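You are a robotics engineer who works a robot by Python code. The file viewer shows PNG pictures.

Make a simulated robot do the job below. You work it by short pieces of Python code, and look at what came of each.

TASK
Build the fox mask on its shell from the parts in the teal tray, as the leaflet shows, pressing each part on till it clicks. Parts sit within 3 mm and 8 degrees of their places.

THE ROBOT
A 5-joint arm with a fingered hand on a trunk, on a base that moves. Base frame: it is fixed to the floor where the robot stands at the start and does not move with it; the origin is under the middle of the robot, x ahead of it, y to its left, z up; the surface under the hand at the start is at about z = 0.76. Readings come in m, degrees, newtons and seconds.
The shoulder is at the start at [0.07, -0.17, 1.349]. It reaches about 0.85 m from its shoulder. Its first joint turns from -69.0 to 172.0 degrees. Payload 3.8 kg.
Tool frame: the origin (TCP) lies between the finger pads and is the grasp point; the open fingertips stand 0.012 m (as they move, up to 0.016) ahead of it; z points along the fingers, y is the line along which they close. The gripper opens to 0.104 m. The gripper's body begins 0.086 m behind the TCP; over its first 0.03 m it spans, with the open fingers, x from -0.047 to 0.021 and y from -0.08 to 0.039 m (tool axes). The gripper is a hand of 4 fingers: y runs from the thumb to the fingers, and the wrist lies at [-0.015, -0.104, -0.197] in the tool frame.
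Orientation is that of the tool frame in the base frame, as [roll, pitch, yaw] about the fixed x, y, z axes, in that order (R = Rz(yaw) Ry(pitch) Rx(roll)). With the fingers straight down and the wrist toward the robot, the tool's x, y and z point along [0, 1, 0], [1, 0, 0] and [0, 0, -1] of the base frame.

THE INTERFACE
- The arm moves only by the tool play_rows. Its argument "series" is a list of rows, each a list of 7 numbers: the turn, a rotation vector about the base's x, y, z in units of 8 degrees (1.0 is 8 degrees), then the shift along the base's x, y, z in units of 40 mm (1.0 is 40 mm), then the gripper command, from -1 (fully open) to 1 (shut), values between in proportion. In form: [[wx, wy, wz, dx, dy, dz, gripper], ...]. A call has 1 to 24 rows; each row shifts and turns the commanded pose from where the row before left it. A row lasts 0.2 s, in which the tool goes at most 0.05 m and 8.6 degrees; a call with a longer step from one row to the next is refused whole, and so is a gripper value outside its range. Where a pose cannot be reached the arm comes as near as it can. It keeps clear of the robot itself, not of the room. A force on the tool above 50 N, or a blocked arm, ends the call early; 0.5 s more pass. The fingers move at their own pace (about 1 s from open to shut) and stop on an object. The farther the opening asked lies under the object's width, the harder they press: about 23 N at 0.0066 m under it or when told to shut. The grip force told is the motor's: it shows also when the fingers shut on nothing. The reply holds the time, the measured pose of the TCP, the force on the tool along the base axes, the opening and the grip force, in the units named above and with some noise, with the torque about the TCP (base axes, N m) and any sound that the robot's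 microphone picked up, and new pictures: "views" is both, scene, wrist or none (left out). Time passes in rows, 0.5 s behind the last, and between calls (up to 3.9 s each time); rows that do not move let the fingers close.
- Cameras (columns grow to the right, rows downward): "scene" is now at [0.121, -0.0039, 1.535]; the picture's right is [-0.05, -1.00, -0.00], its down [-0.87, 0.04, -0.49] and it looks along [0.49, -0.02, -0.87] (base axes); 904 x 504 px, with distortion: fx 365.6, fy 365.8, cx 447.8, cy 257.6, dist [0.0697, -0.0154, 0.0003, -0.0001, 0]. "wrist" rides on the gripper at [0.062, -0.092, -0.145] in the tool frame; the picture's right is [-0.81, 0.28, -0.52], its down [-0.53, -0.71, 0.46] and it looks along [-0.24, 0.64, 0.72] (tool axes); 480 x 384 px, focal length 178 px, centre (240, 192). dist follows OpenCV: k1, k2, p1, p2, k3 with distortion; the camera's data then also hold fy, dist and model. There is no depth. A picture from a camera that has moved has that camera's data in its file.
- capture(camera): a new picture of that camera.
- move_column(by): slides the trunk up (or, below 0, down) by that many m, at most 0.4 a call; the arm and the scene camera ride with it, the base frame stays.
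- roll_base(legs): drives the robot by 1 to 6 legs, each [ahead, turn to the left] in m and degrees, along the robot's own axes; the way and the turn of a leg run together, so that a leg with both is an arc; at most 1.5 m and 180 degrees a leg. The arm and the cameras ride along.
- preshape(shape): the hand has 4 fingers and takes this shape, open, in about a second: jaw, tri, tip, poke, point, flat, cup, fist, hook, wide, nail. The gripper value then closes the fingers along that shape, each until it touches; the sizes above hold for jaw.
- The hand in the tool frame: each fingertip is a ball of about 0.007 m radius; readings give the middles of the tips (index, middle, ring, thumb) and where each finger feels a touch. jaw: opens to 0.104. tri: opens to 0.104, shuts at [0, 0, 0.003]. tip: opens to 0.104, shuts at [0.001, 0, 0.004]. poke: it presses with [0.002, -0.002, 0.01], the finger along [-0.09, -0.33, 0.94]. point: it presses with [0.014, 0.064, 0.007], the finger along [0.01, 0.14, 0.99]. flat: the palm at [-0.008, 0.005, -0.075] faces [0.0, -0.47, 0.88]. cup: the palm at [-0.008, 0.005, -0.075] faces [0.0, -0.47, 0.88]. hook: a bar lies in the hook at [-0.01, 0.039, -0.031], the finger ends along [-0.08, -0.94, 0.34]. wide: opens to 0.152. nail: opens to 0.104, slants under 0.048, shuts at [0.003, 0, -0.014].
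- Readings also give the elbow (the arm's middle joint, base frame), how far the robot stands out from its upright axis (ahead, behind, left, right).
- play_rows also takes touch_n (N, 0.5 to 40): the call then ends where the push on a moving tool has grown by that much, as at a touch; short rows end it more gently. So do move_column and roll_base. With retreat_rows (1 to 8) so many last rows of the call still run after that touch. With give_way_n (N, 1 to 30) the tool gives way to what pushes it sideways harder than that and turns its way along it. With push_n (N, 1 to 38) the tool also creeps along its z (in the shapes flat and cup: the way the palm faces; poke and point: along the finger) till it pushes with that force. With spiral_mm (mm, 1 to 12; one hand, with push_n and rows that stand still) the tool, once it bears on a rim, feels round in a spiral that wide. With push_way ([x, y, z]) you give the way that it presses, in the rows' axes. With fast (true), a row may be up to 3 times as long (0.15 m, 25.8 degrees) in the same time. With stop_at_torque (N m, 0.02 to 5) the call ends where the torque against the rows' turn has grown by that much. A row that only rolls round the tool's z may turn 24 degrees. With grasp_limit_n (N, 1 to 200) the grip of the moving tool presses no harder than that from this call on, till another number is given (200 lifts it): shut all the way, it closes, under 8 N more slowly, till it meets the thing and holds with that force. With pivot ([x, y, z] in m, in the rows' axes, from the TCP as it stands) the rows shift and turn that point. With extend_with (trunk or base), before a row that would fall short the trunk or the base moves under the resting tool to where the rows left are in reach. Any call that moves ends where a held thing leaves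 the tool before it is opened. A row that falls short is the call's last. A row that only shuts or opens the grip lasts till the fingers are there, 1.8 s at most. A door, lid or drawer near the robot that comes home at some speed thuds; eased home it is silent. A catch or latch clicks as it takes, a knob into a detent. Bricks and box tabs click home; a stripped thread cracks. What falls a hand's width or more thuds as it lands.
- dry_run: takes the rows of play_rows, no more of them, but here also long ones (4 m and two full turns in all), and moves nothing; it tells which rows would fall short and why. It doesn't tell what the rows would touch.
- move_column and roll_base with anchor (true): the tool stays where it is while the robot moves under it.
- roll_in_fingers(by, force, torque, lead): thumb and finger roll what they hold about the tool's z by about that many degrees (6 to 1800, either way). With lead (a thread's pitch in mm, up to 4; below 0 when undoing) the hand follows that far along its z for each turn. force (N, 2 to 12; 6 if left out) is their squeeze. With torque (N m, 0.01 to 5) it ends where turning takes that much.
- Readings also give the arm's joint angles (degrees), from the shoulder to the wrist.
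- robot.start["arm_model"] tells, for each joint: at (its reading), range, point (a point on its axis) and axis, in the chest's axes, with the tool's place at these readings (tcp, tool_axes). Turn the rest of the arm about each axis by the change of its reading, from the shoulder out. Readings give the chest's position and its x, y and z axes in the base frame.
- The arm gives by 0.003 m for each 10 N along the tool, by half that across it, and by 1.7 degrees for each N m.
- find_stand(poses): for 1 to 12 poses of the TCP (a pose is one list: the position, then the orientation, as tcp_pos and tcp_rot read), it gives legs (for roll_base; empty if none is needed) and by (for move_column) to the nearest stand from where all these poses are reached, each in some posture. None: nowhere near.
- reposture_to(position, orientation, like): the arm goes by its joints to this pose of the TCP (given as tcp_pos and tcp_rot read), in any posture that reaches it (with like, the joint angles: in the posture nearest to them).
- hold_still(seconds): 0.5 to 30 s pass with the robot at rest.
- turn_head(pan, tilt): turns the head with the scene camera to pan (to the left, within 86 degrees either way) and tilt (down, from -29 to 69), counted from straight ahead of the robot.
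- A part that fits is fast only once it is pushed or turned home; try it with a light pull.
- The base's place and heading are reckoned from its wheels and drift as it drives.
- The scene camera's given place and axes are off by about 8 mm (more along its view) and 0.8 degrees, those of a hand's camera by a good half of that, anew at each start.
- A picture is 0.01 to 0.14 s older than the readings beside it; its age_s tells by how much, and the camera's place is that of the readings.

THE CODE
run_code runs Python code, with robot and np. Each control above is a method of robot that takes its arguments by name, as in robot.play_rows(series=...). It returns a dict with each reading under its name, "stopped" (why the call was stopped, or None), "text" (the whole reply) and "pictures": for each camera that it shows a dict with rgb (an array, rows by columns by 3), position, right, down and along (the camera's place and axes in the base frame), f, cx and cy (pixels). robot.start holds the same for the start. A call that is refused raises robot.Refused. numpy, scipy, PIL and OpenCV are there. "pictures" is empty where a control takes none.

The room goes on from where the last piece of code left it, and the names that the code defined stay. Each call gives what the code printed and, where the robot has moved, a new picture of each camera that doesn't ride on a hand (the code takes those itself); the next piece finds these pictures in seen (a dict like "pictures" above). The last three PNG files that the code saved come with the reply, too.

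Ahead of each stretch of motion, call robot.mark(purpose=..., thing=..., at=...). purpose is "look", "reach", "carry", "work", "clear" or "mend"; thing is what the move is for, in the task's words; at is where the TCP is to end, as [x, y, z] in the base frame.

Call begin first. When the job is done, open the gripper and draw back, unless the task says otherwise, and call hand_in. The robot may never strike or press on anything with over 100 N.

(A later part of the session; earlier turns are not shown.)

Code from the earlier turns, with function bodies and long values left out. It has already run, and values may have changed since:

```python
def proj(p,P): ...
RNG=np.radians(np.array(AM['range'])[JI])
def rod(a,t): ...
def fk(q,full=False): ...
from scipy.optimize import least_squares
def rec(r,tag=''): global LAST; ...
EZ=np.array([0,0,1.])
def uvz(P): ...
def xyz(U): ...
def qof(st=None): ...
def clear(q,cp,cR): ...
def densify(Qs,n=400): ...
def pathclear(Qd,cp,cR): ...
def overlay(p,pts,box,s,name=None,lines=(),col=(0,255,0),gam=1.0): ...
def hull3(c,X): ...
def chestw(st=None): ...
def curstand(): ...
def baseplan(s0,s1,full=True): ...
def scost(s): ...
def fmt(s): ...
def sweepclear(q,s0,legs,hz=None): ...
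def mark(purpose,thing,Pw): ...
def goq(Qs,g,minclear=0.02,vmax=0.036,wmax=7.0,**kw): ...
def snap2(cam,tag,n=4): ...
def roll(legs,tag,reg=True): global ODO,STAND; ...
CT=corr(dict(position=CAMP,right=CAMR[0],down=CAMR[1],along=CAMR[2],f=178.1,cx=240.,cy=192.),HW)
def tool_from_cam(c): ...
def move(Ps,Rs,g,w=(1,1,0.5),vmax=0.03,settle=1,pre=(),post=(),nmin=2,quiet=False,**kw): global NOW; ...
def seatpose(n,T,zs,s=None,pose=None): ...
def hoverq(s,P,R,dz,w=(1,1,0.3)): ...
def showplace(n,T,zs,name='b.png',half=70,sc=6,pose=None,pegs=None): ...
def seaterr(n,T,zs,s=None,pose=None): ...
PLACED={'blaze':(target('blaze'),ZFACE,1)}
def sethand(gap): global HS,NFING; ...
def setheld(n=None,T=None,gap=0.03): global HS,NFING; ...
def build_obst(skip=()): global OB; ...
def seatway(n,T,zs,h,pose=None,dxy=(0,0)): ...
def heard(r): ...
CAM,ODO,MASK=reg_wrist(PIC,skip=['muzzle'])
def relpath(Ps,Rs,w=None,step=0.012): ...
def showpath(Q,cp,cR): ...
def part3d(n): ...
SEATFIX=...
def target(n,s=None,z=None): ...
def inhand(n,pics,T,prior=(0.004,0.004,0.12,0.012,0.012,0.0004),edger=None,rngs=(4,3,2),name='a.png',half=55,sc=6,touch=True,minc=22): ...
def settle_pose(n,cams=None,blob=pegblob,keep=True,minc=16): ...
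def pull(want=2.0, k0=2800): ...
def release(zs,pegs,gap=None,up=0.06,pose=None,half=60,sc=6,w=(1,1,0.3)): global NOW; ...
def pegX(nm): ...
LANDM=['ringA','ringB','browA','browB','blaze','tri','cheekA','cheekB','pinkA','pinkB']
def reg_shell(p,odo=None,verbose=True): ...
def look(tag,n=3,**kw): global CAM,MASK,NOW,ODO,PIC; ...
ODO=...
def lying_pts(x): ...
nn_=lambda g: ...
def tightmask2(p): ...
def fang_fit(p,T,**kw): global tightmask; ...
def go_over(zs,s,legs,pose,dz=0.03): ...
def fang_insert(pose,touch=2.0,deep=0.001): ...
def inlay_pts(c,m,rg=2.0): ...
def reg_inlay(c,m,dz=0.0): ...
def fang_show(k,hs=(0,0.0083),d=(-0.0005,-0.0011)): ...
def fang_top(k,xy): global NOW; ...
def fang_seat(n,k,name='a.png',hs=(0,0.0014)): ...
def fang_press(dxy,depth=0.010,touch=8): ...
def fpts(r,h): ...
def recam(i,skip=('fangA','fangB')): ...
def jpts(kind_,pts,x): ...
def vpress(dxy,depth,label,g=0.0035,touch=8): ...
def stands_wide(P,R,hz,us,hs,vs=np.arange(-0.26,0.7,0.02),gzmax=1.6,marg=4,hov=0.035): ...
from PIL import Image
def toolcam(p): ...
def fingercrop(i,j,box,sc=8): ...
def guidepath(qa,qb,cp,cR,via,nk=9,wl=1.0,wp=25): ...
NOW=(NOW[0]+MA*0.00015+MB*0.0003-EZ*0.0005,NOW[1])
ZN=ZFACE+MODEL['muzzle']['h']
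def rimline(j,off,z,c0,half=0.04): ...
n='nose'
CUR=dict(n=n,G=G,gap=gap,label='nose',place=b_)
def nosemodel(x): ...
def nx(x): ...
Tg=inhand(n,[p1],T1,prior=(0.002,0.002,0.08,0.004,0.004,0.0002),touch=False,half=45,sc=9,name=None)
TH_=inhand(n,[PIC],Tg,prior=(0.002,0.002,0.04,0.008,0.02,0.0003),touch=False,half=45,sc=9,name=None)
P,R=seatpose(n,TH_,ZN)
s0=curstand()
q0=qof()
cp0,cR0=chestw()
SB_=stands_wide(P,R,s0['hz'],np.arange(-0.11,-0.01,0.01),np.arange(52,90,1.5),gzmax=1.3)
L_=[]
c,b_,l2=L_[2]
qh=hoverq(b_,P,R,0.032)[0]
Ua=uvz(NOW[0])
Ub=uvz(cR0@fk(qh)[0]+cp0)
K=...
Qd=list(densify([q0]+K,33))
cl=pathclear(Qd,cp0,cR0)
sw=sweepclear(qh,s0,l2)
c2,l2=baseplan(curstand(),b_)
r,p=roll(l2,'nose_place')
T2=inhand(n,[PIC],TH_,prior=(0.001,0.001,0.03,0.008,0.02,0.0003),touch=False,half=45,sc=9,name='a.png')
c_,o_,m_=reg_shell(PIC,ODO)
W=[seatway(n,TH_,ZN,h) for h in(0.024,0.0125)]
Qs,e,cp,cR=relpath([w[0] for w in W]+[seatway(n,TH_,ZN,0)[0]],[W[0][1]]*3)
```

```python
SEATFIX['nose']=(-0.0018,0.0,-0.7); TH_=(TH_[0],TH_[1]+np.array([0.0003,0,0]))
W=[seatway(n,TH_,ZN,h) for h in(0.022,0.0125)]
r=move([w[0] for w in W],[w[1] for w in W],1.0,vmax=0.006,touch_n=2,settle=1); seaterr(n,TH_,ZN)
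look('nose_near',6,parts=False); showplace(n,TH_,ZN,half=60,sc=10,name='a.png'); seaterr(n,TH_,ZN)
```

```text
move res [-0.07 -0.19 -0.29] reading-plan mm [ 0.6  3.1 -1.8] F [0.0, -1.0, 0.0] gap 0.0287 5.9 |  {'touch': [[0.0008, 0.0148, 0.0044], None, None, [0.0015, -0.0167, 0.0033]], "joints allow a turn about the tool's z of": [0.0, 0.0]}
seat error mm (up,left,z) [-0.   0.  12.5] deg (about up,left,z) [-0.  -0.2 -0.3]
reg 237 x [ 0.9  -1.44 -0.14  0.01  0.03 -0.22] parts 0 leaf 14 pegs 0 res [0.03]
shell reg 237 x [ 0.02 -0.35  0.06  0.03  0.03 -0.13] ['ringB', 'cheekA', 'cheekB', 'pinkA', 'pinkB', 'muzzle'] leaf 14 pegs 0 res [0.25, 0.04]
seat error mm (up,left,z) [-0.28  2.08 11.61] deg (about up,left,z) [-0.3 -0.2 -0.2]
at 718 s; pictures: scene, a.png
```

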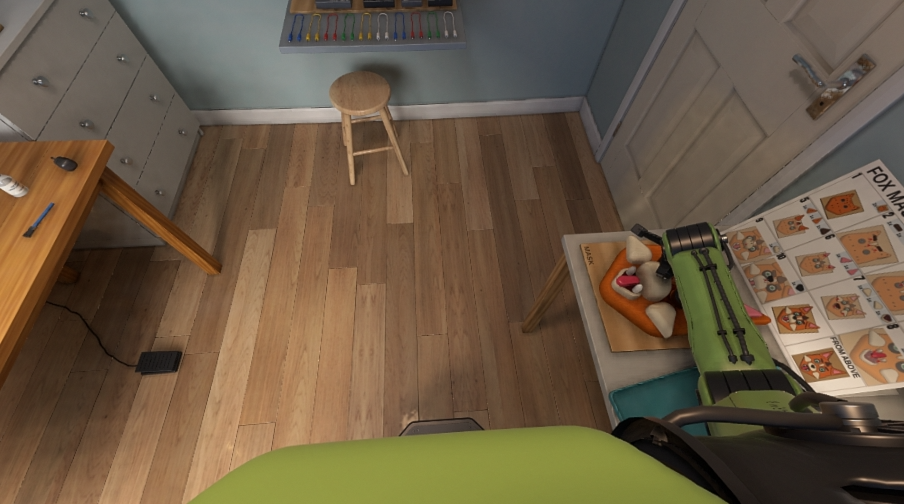

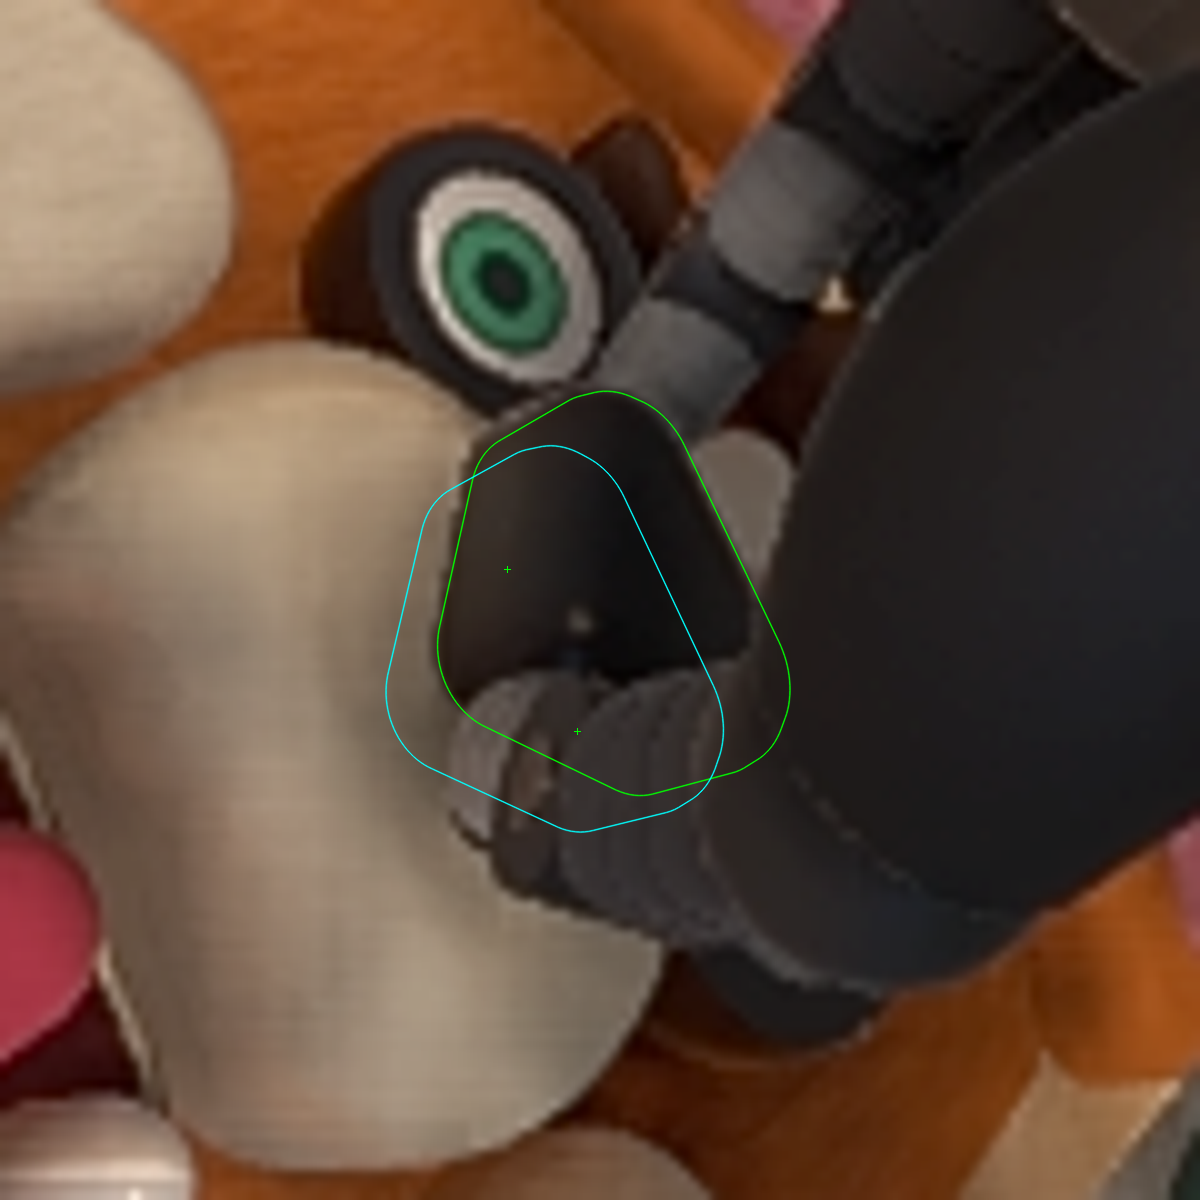

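```python
W=[seatway(n,TH_,ZN,0.0103)]
r=move([w[0] for w in W],[w[1] for w in W],1.0,vmax=0.004,touch_n=1.5,settle=1); seaterr(n,TH_,ZN)
look('nose_near2',6,parts=False); showplace(n,TH_,ZN,half=45,sc=10,name='a.png'); d=seaterr(n,TH_,ZN)
```

```text
move res [-0.08 -0.22 -0.34] reading-plan mm [ 1.  -0.  -0.3] F [-0.4, 0.1, -0.3] gap 0.0287 6.1 |  {'touch': [[0.0012, 0.0149, 0.0046], None, None, [0.0018, -0.0163, 0.0031]], "joints allow a turn about the tool's z of": [0.0, 0.0]}
seat error mm (up,left,z) [-0.   0.  10.3] deg (about up,left,z) [-0.  -0.2 -0.3]
reg 238 x [-0.67  0.26  0.08 -0.01  0.02 -0.08] parts 0 leaf 14 pegs 0 res [0.03]
shell reg 238 x [ 0.1   0.2  -0.01  0.01  0.02 -0.07] ['ringB', 'cheekA', 'cheekB', 'pinkA', 'pinkB', 'muzzle'] leaf 14 pegs 0 res [0.26, 0.05]
seat error mm (up,left,z) [-0.1  -0.05 10.83] deg (about up,left,z) [ 0.2 -0.3 -0.3]
at 719 s; pictures: scene, a.png
```

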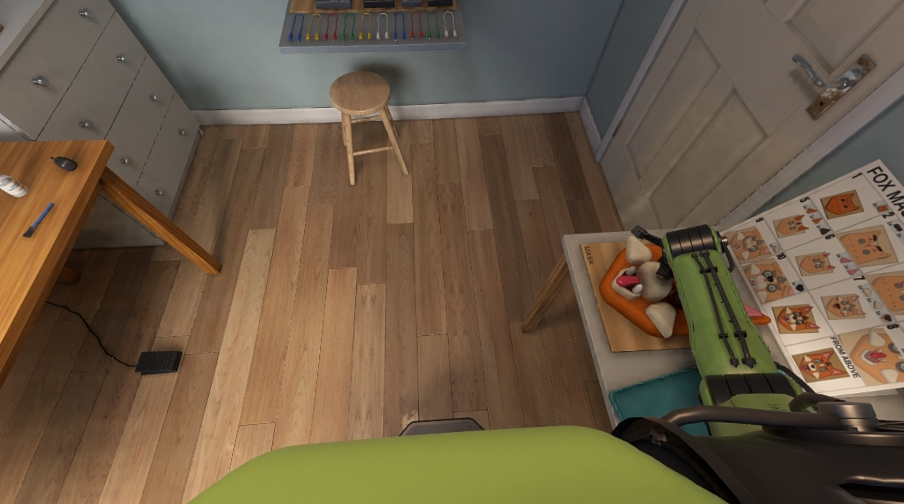

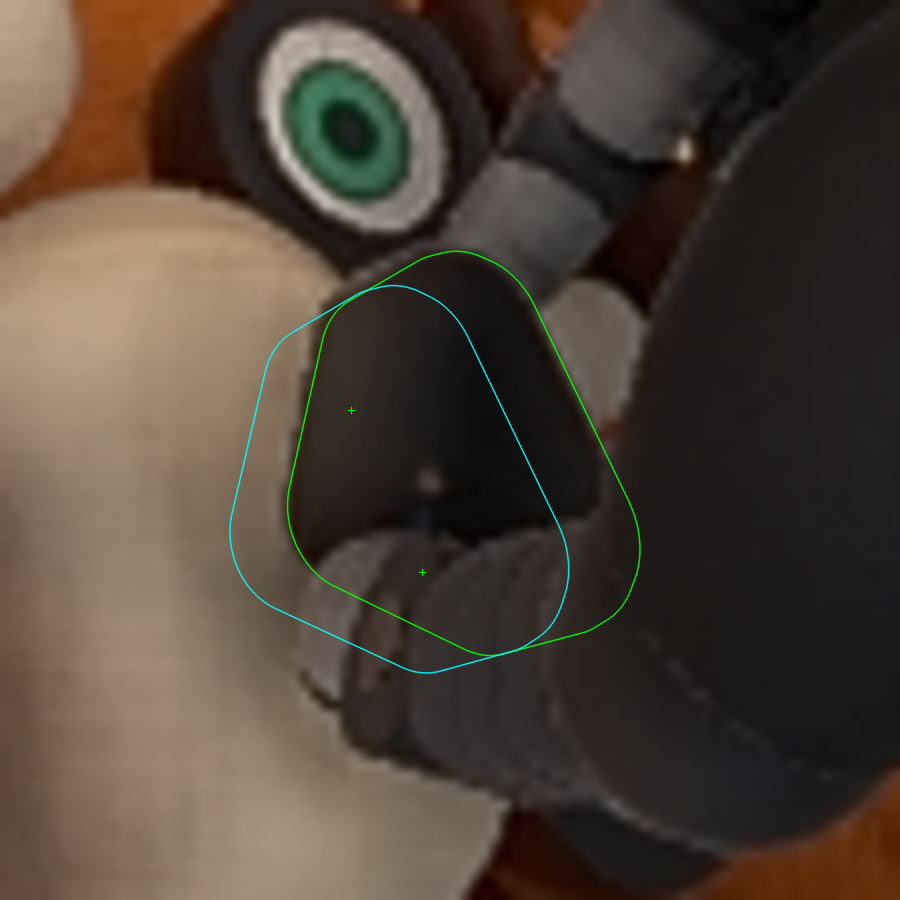

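```python
W=seatway(n,TH_,ZN,0.003); mark('work','nose',W[0]-[0,0,0.003])
r=move([W[0]],[W[1]],1.0,vmax=0.003,touch_n=2.5,settle=1); print(heard(r))
look('nose_on',4,parts=False); d=seaterr(n,TH_,ZN)
TS=inhand(n,[PIC],TH_,prior=(0.001,0.001,0.03,0.02,0.05,0.001),touch=False,half=45,sc=9,name='a.png'); seaterr(n,TS,ZN)
```

```text
move res [0.02 0.06 0.08] reading-plan mm [ 0.3 -1.4 -1.1] F [0.5, 0.1, -0.1] gap 0.0288 6.3 |  {'touch': [[0.0008, 0.015, 0.0036], None, None, [0.0004, -0.0169, 0.0033]], "joints allow a turn about the tool's z of": [0.0, 0.0]}

reg 239 x [-0.35 -0.54  0.03 -0.01  0.04 -0.26] parts 0 leaf 16 pegs 0 res [0.05]
shell reg 239 x [ 0.29  0.39 -0.05  0.01  0.04 -0.3 ] ['ringB', 'cheekA', 'cheekB', 'pinkB', 'muzzle'] leaf 16 pegs 0 res [0.26, 0.06]
seat error mm (up,left,z) [-0.05 -0.39  3.01] deg (about up,left,z) [-0.   0.1 -0.1]
inhand d [-0.81  0.17  2.64 -0.25 -0.57 -0.11] sd [0.31 0.52 1.04 1.06 1.95 0.66] n [63] res [0.19] touch None pegs 0
seat error mm (up,left,z) [-0.13  0.29  2.95] deg (about up,left,z) [-0.6  0.   2.5]
at 721 s; pictures: scene, a.png
```

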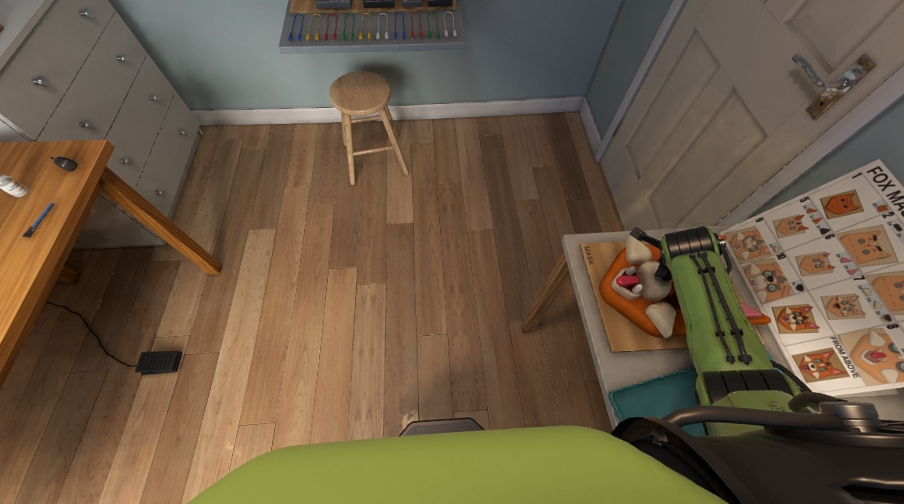

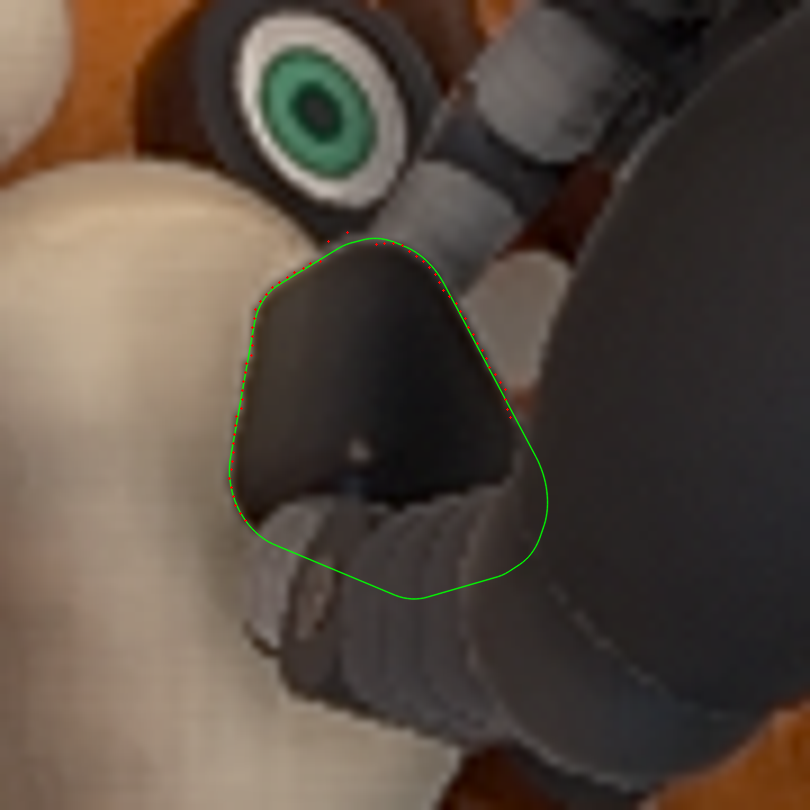

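```python
r=move([NOW[0]-[0,0,0.0068]],[NOW[1]],1.0,vmax=0.0025,touch_n=9,settle=1,grasp_limit_n=10); snapped='snap' in heard(r) or 'click' in heard(r); print('heard',heard(r),snapped)
look('nose_seat',4,parts=False); TS=inhand(n,[PIC],TH_,prior=(0.001,0.001,0.03,0.03,0.06,0.0015),touch=False,half=45,sc=9,name='a.png'); seaterr(n,TH_,ZN); seaterr(n,TS,ZN)
```

```text
move res [0.09 0.24 0.36] reading-plan mm [-0.4  0.3  1.5] F [0.6, -2.1, 7.4] gap 0.0268 10.2 |  {'touch': [[0.0012, 0.0147, 0.0038], None, None, [-0.0005, -0.0166, 0.0032]], "joints allow a turn about the tool's z of": [0.0, 0.0], 'heard': 'snap'}
heard snap True
reg 240 x [-0.88  0.11 -0.01 -0.01 -0.02  0.18] parts 0 leaf 15 pegs 0 res [0.02]
shell reg 240 x [-0.23 -0.21  0.05  0.02  0.01  0.54] ['ringB', 'cheekA', 'cheekB', 'pinkB', 'muzzle'] leaf 15 pegs 0 res [0.29, 0.04]
inhand d [-0.45  0.1   1.94  0.35 -0.45  0.86] sd [0.35 0.58 1.09 1.48 2.1  0.75] n [64] res [0.21] touch None pegs 0
seat error mm (up,left,z) [ 0.14 -0.28 -1.47] deg (about up,left,z) [0.  0.1 0.3]
seat error mm (up,left,z) [ 0.21  0.14 -0.59] deg (about up,left,z) [-0.1 -0.4  2.3]
at 722 s; pictures: scene, a.png
```

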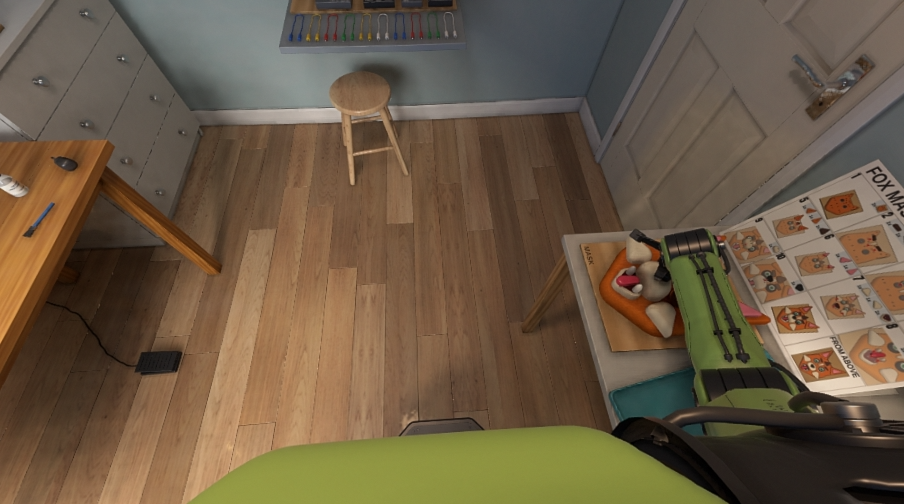

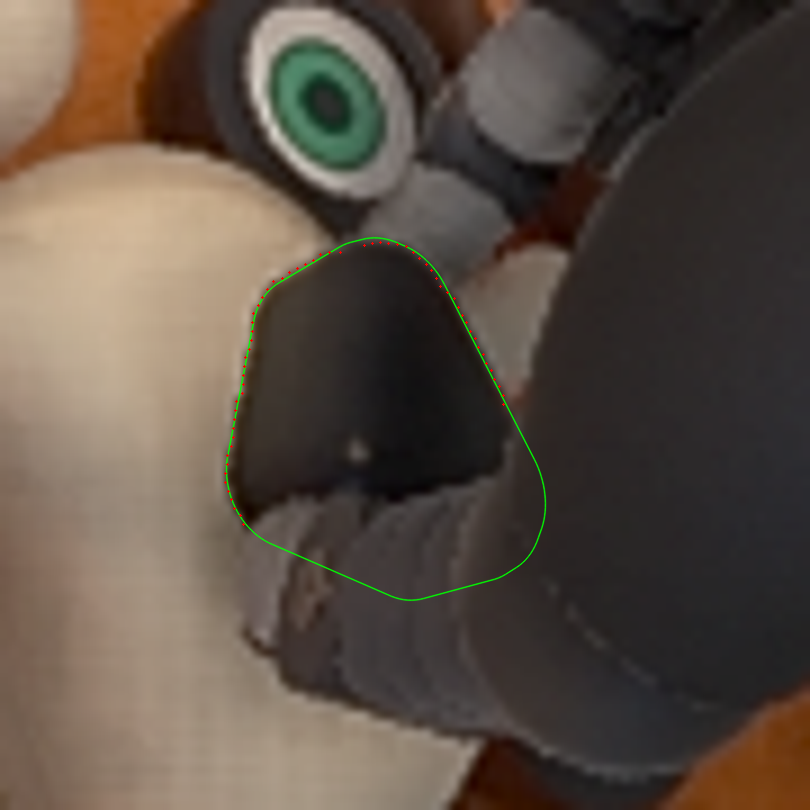

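```python
ok=pull(1.6,k0=3400); print('holds',ok,LAST['finger_gap'],LAST.get('touch'),heard(LAST))
```

```text
pull 2.9 mm F [-0.12, -1.62, 2.37] k 1707 
pull 2.5 mm F [0.85, -0.8, -0.76] 
pull 0.7 mm F [-0.41, 0.11, -2.76] 
holds True 0.0264 [[0.0013, 0.0149, 0.0048], None, None, [0.0006, -0.0177, 0.0036]]
at 725 s; pictures: scene
```

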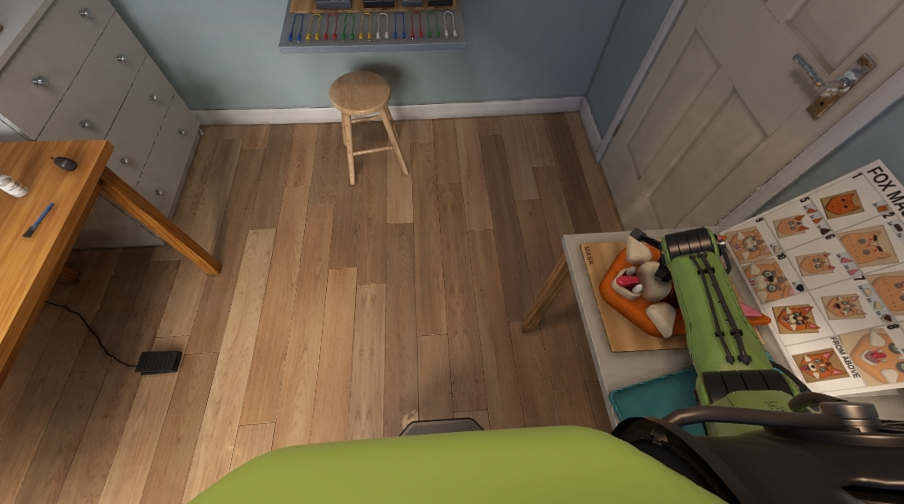

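```python
release(ZN,{'muzzle0','muzzle1'},gap=0.05,up=0.05,half=60,sc=9); settle_pose('nose')
Image.fromarray(PIC['rgb']).resize((1440,1152),Image.LANCZOS).save('b.png')
print({k:round(v*1e3) for k,v in clear(qof(),*chestw()).items()},np.degrees(qof()).round())
```

```text
open 0.0488 [-0.8, 0.0, -0.6] None 
move res [-0.45 -1.18 -4.68] reading-plan mm [ 0.5  0.7 -0.1] F [0.2, 0.2, 0.1] gap 0.049 0.0 |  {"joints allow a turn about the tool's z of": [0.0, 0.0]}
heard: 
reg 241 x [ 0.18  0.23  0.08  0.01  0.04 -0.31] parts 0 leaf 15 pegs 0 res [0.04]
shell reg 241 x [ 0.54  0.56 -0.07  0.01  0.06 -0.12] ['ringB', 'browA', 'blaze', 'cheekA', 'cheekB', 'pinkB', 'muzzle'] leaf 15 pegs 0 res [0.24, 0.09]
nose seated off by (up,left) mm [-0.3 -0. ] deg 2.6 edges 75
nose vs REF (up,outward) mm [-2.12  0.02] turn (left version) 1.53 edges [78] pegs []
{'table': 135, 'shell': 92, 'parts': 37, 'shelf': 303, 'leaf': 268, 'wall': 440} [  9.  35.  74. -66.  54.]
at 728 s; pictures: scene, a.png, b.png
```

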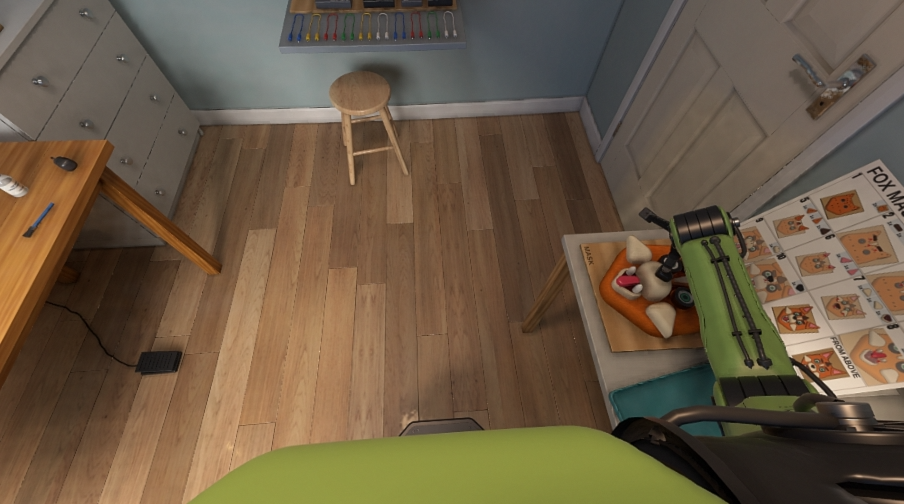

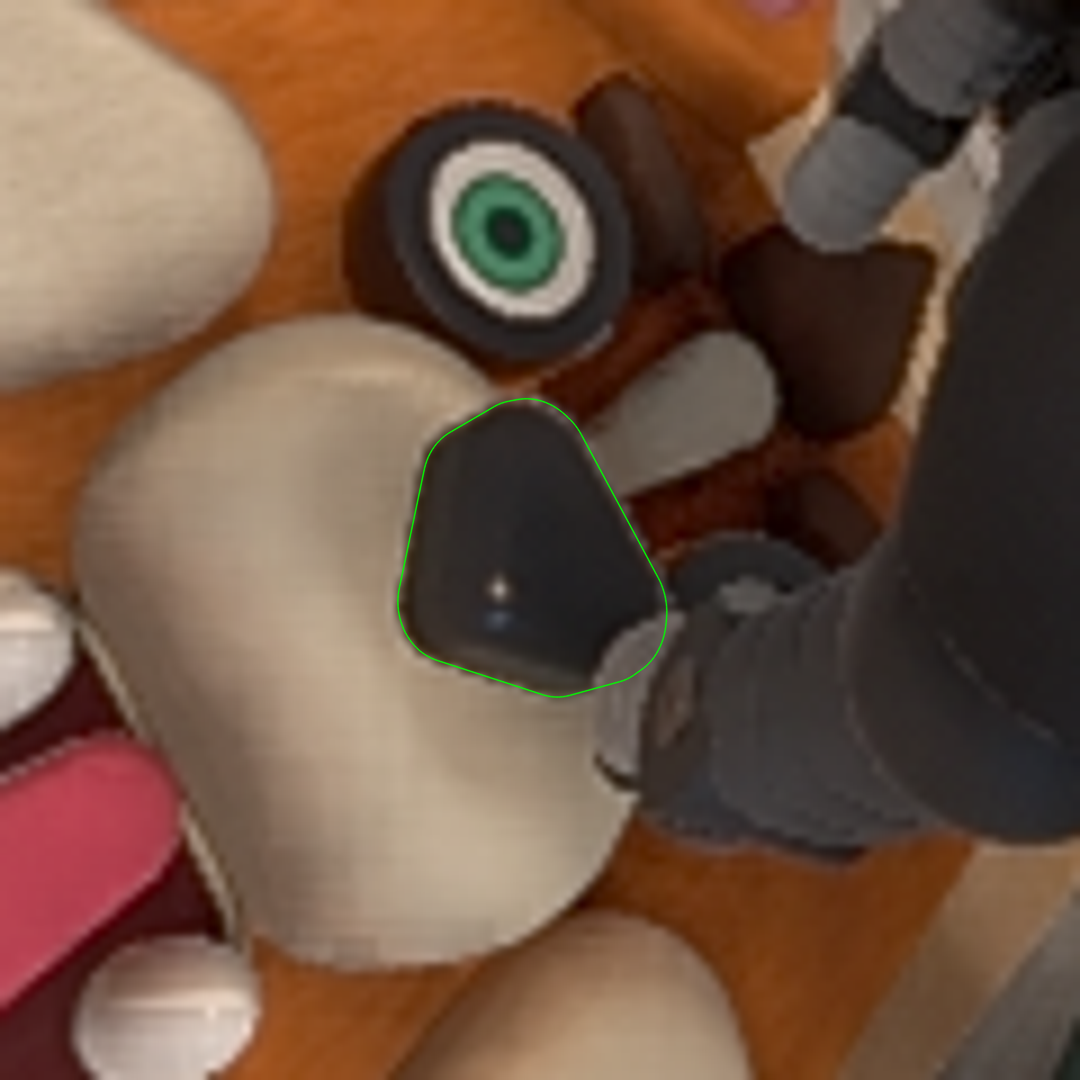

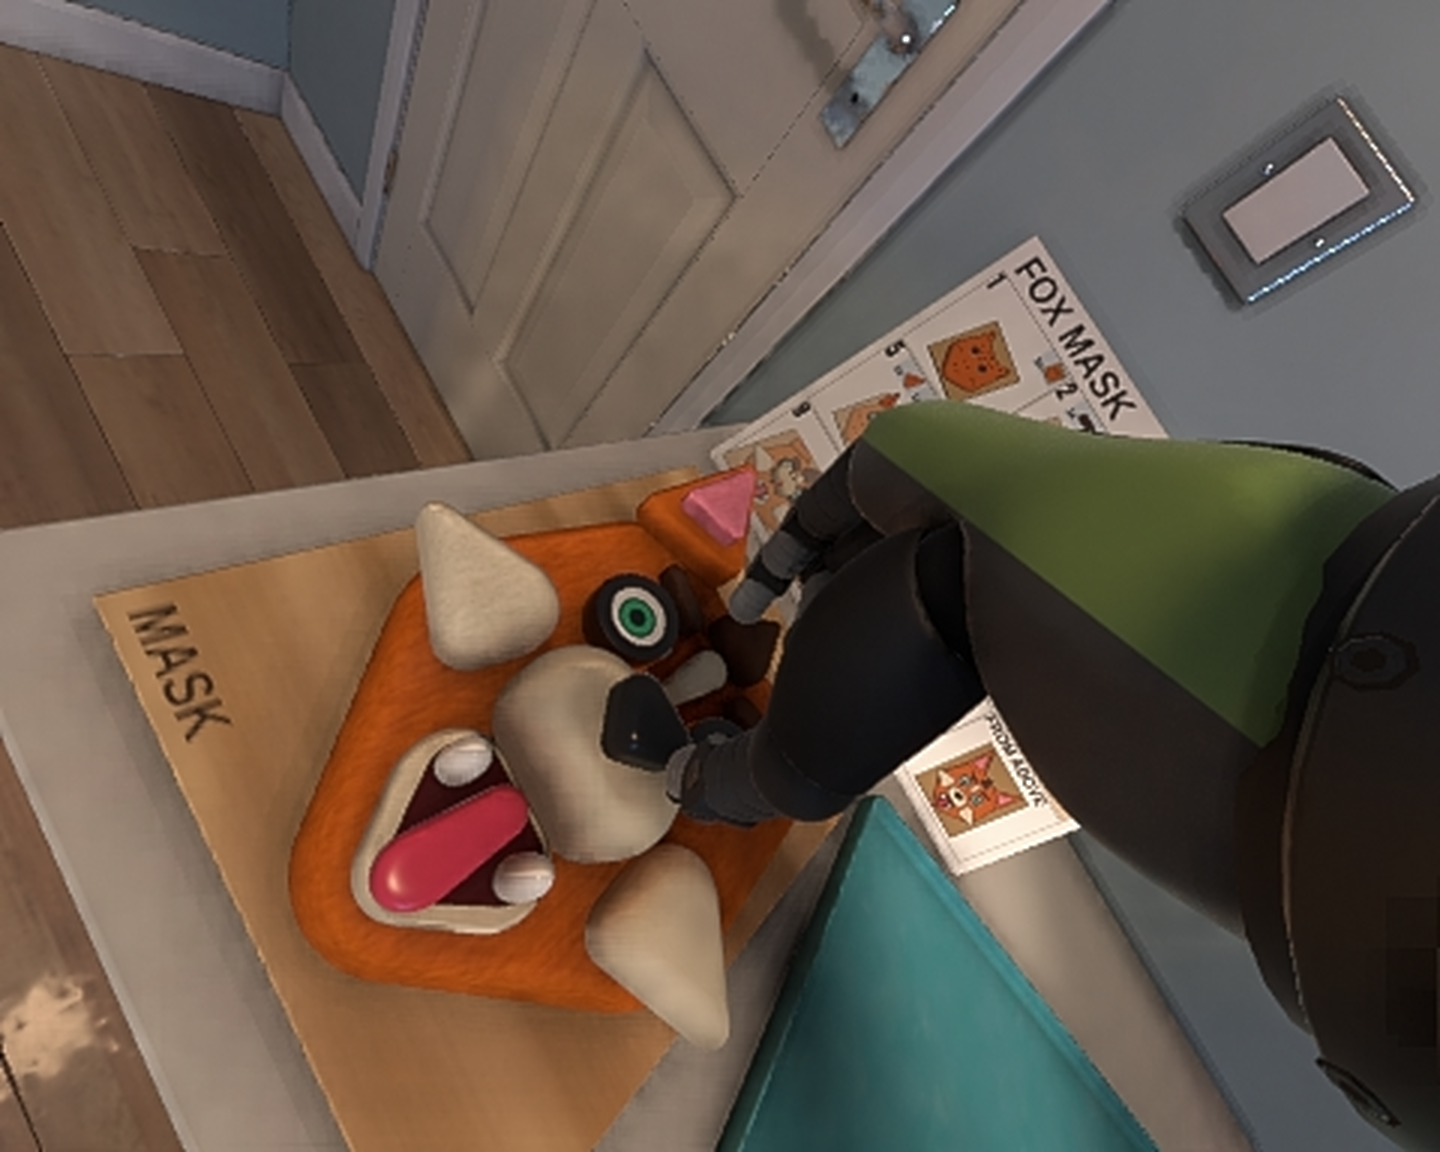

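```python
build_obst(); sethand(0.104); q0=qof(); cp0,cR0=chestw(); ALLP=np.vstack([part3d(k)[::15] for k in PLACED]); best=[]
for u_ in (0.45,0.5,0.55,0.6):
  for v_ in (0.30,0.35,0.40):
    for z_ in (0.95,0.99):
      for q5 in (35,55,75,95):
        qs=q0.copy(); qs[4]=np.radians(q5); qs[0]-=0.4; qs[1]+=0.2
        q=least_squares(lambda x:np.r_[30*(cR0@fk(x)[0]+cp0-xyz(np.array([u_,v_,z_]))),(x-qs)*[.1,.1,.1,.3,1],(cR0@fk(x)[1])[:2,2]*0.8],qs,bounds=(RNG[:,0]+.1,RNG[:,1]-.1)).x
        p,Rr=fk(q); Pw=cR0@p+cp0; Rw=cR0@Rr; Xt=(ALLP-Pw)@Rw; uv=proj(CT,Xt); ok=(uv[:,0]>4)&(uv[:,0]<476)&(uv[:,1]>4)&(uv[:,1]<380)
        vis=np.zeros(len(uv),bool); vis[ok]=MASK[uv[ok,1].astype(int),uv[ok,0].astype(int)]; cl=clear(q,cp0,cR0)
        if min(cl.values())>0.07: best.append((vis.mean()-0.03*np.abs(q-q0).max(),vis.mean(),(u_,v_,z_),q,cl))
best.sort(key=lambda a:-a[0])
for b in best[:6]: print(round(b[1],2),b[2],np.degrees(b[3]).round(),{k:round(v*1e3) for k,v in b[4].items()},'lean %.0f'%np.degrees(np.arccos(-(cR0@fk(b[3])[1])[2,2])))
```

```text
1.0 (0.45, 0.4, 0.99) [-34.  57. 117. -78.  43.] {'table': 191, 'shell': 148, 'parts': 131, 'shelf': 249, 'leaf': 314, 'wall': 468} lean 38
1.0 (0.45, 0.4, 0.99) [-34.  58. 117. -80.  62.] {'table': 198, 'shell': 157, 'parts': 141, 'shelf': 236, 'leaf': 308, 'wall': 456} lean 29
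1.0 (0.5, 0.4, 0.95) [-36.  59. 104. -62.  62.] {'table': 158, 'shell': 117, 'parts': 108, 'shelf': 196, 'leaf': 247, 'wall': 409} lean 28
1.0 (0.45, 0.4, 0.99) [-36.  59. 118. -81.  81.] {'table': 192, 'shell': 164, 'parts': 150, 'shelf': 226, 'leaf': 303, 'wall': 447} lean 21
1.0 (0.45, 0.4, 0.99) [-41.  63. 118. -78.  98.] {'table': 189, 'shell': 168, 'parts': 155, 'shelf': 218, 'leaf': 300, 'wall': 441} lean 14
1.0 (0.45, 0.4, 0.95) [-41.  59. 111. -65.  97.] {'table': 153, 'shell': 125, 'parts': 113, 'shelf': 216, 'leaf': 279, 'wall': 440} lean 8
at 728 s; pictures: none, as the robot has not moved
```

```python
qe=best[3][3]; Ua=uvz(NOW[0]); Pe=cR0@fk(qe)[0]+cp0; Ub=uvz(Pe)
K=guidepath(q0,qe,cp0,cR0,[tuple(Ua+(Ub-Ua)*[0.4,0.4,0.6]+[0.02,0,0])],nk=5,wl=0.1); Qd=list(densify([q0]+K,25)); showpath(Qd,cp0,cR0); print(pathclear(Qd,cp0,cR0))
mark('clear','fox mask',Pe)
r=goq(K,-1.0,minclear=0.025,vmax=0.03); print(r['finger_gap'],r['ft_force'],heard(r),r.get('touch'))
look('final',8,parts=False)
X=np.vstack([part3d(k)[::15] for k in PLACED]); u=proj(CAM,X); lo=np.maximum(u.min(0).astype(int)-14,0); hi=u.max(0).astype(int)+14
overlay(CAM,[],(lo[0],lo[1],hi[0],hi[1]),7,'a.png',gam=0.8)
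overlay(CAM,[],(lo[0],lo[1],hi[0],hi[1]),7,'b.png',lines=[hull3(CAM,part3d(k)) for k in PLACED],gam=0.8)
ps_=snap2('scene','final',4); Image.fromarray(ps_['rgb'][170:470,540:900]).resize((1440,1200),Image.LANCZOS).save('c.png')
```

```text
[0.469 0.594 0.927] lean 7 {'parts': 46}
    [0.476 0.573 0.938] lean 8 {}
    [0.48  0.551 0.95 ] lean 10 {}
    [0.482 0.528 0.96 ] lean 12 {}
    [0.481 0.504 0.969] lean 14 {}
    [0.477 0.479 0.976] lean 16 {}
    [0.47  0.454 0.981] lean 18 {}
    [0.461 0.428 0.985] lean 19 {}
    [0.45  0.401 0.989] lean 21 {}
    [0.45  0.401 0.989] lean 21 {}
{'table': 0.135, 'shell': 0.092, 'parts': 0.046, 'shelf': 0.224, 'leaf': 0.248, 'wall': 0.408}
err mm [-1.1  0.5  1.2] deg [-0.09 -0.12  0.08] dq [ 0.3 -0.2  0.3 -0.5 -0.4] rows 9 
0.0984 [0.1, -0.3, -0.3]  None
reg 242 x [ 0.17  0.18 -0.17  0.01  0.01 -0.09] parts 0 leaf 75 pegs 0 res [0.05]
shell reg 242 x [-0.06  0.26 -0.04  0.01  0.04  0.34] ['ringA', 'ringB', 'browA', 'browB', 'blaze', 'tri', 'cheekA', 'cheekB', 'pinkA', 'pinkB', 'muzzle'] leaf 75 pegs 0 res [0.23, 0.05]
at 730 s; pictures: scene, a.png, b.png, c.png
```

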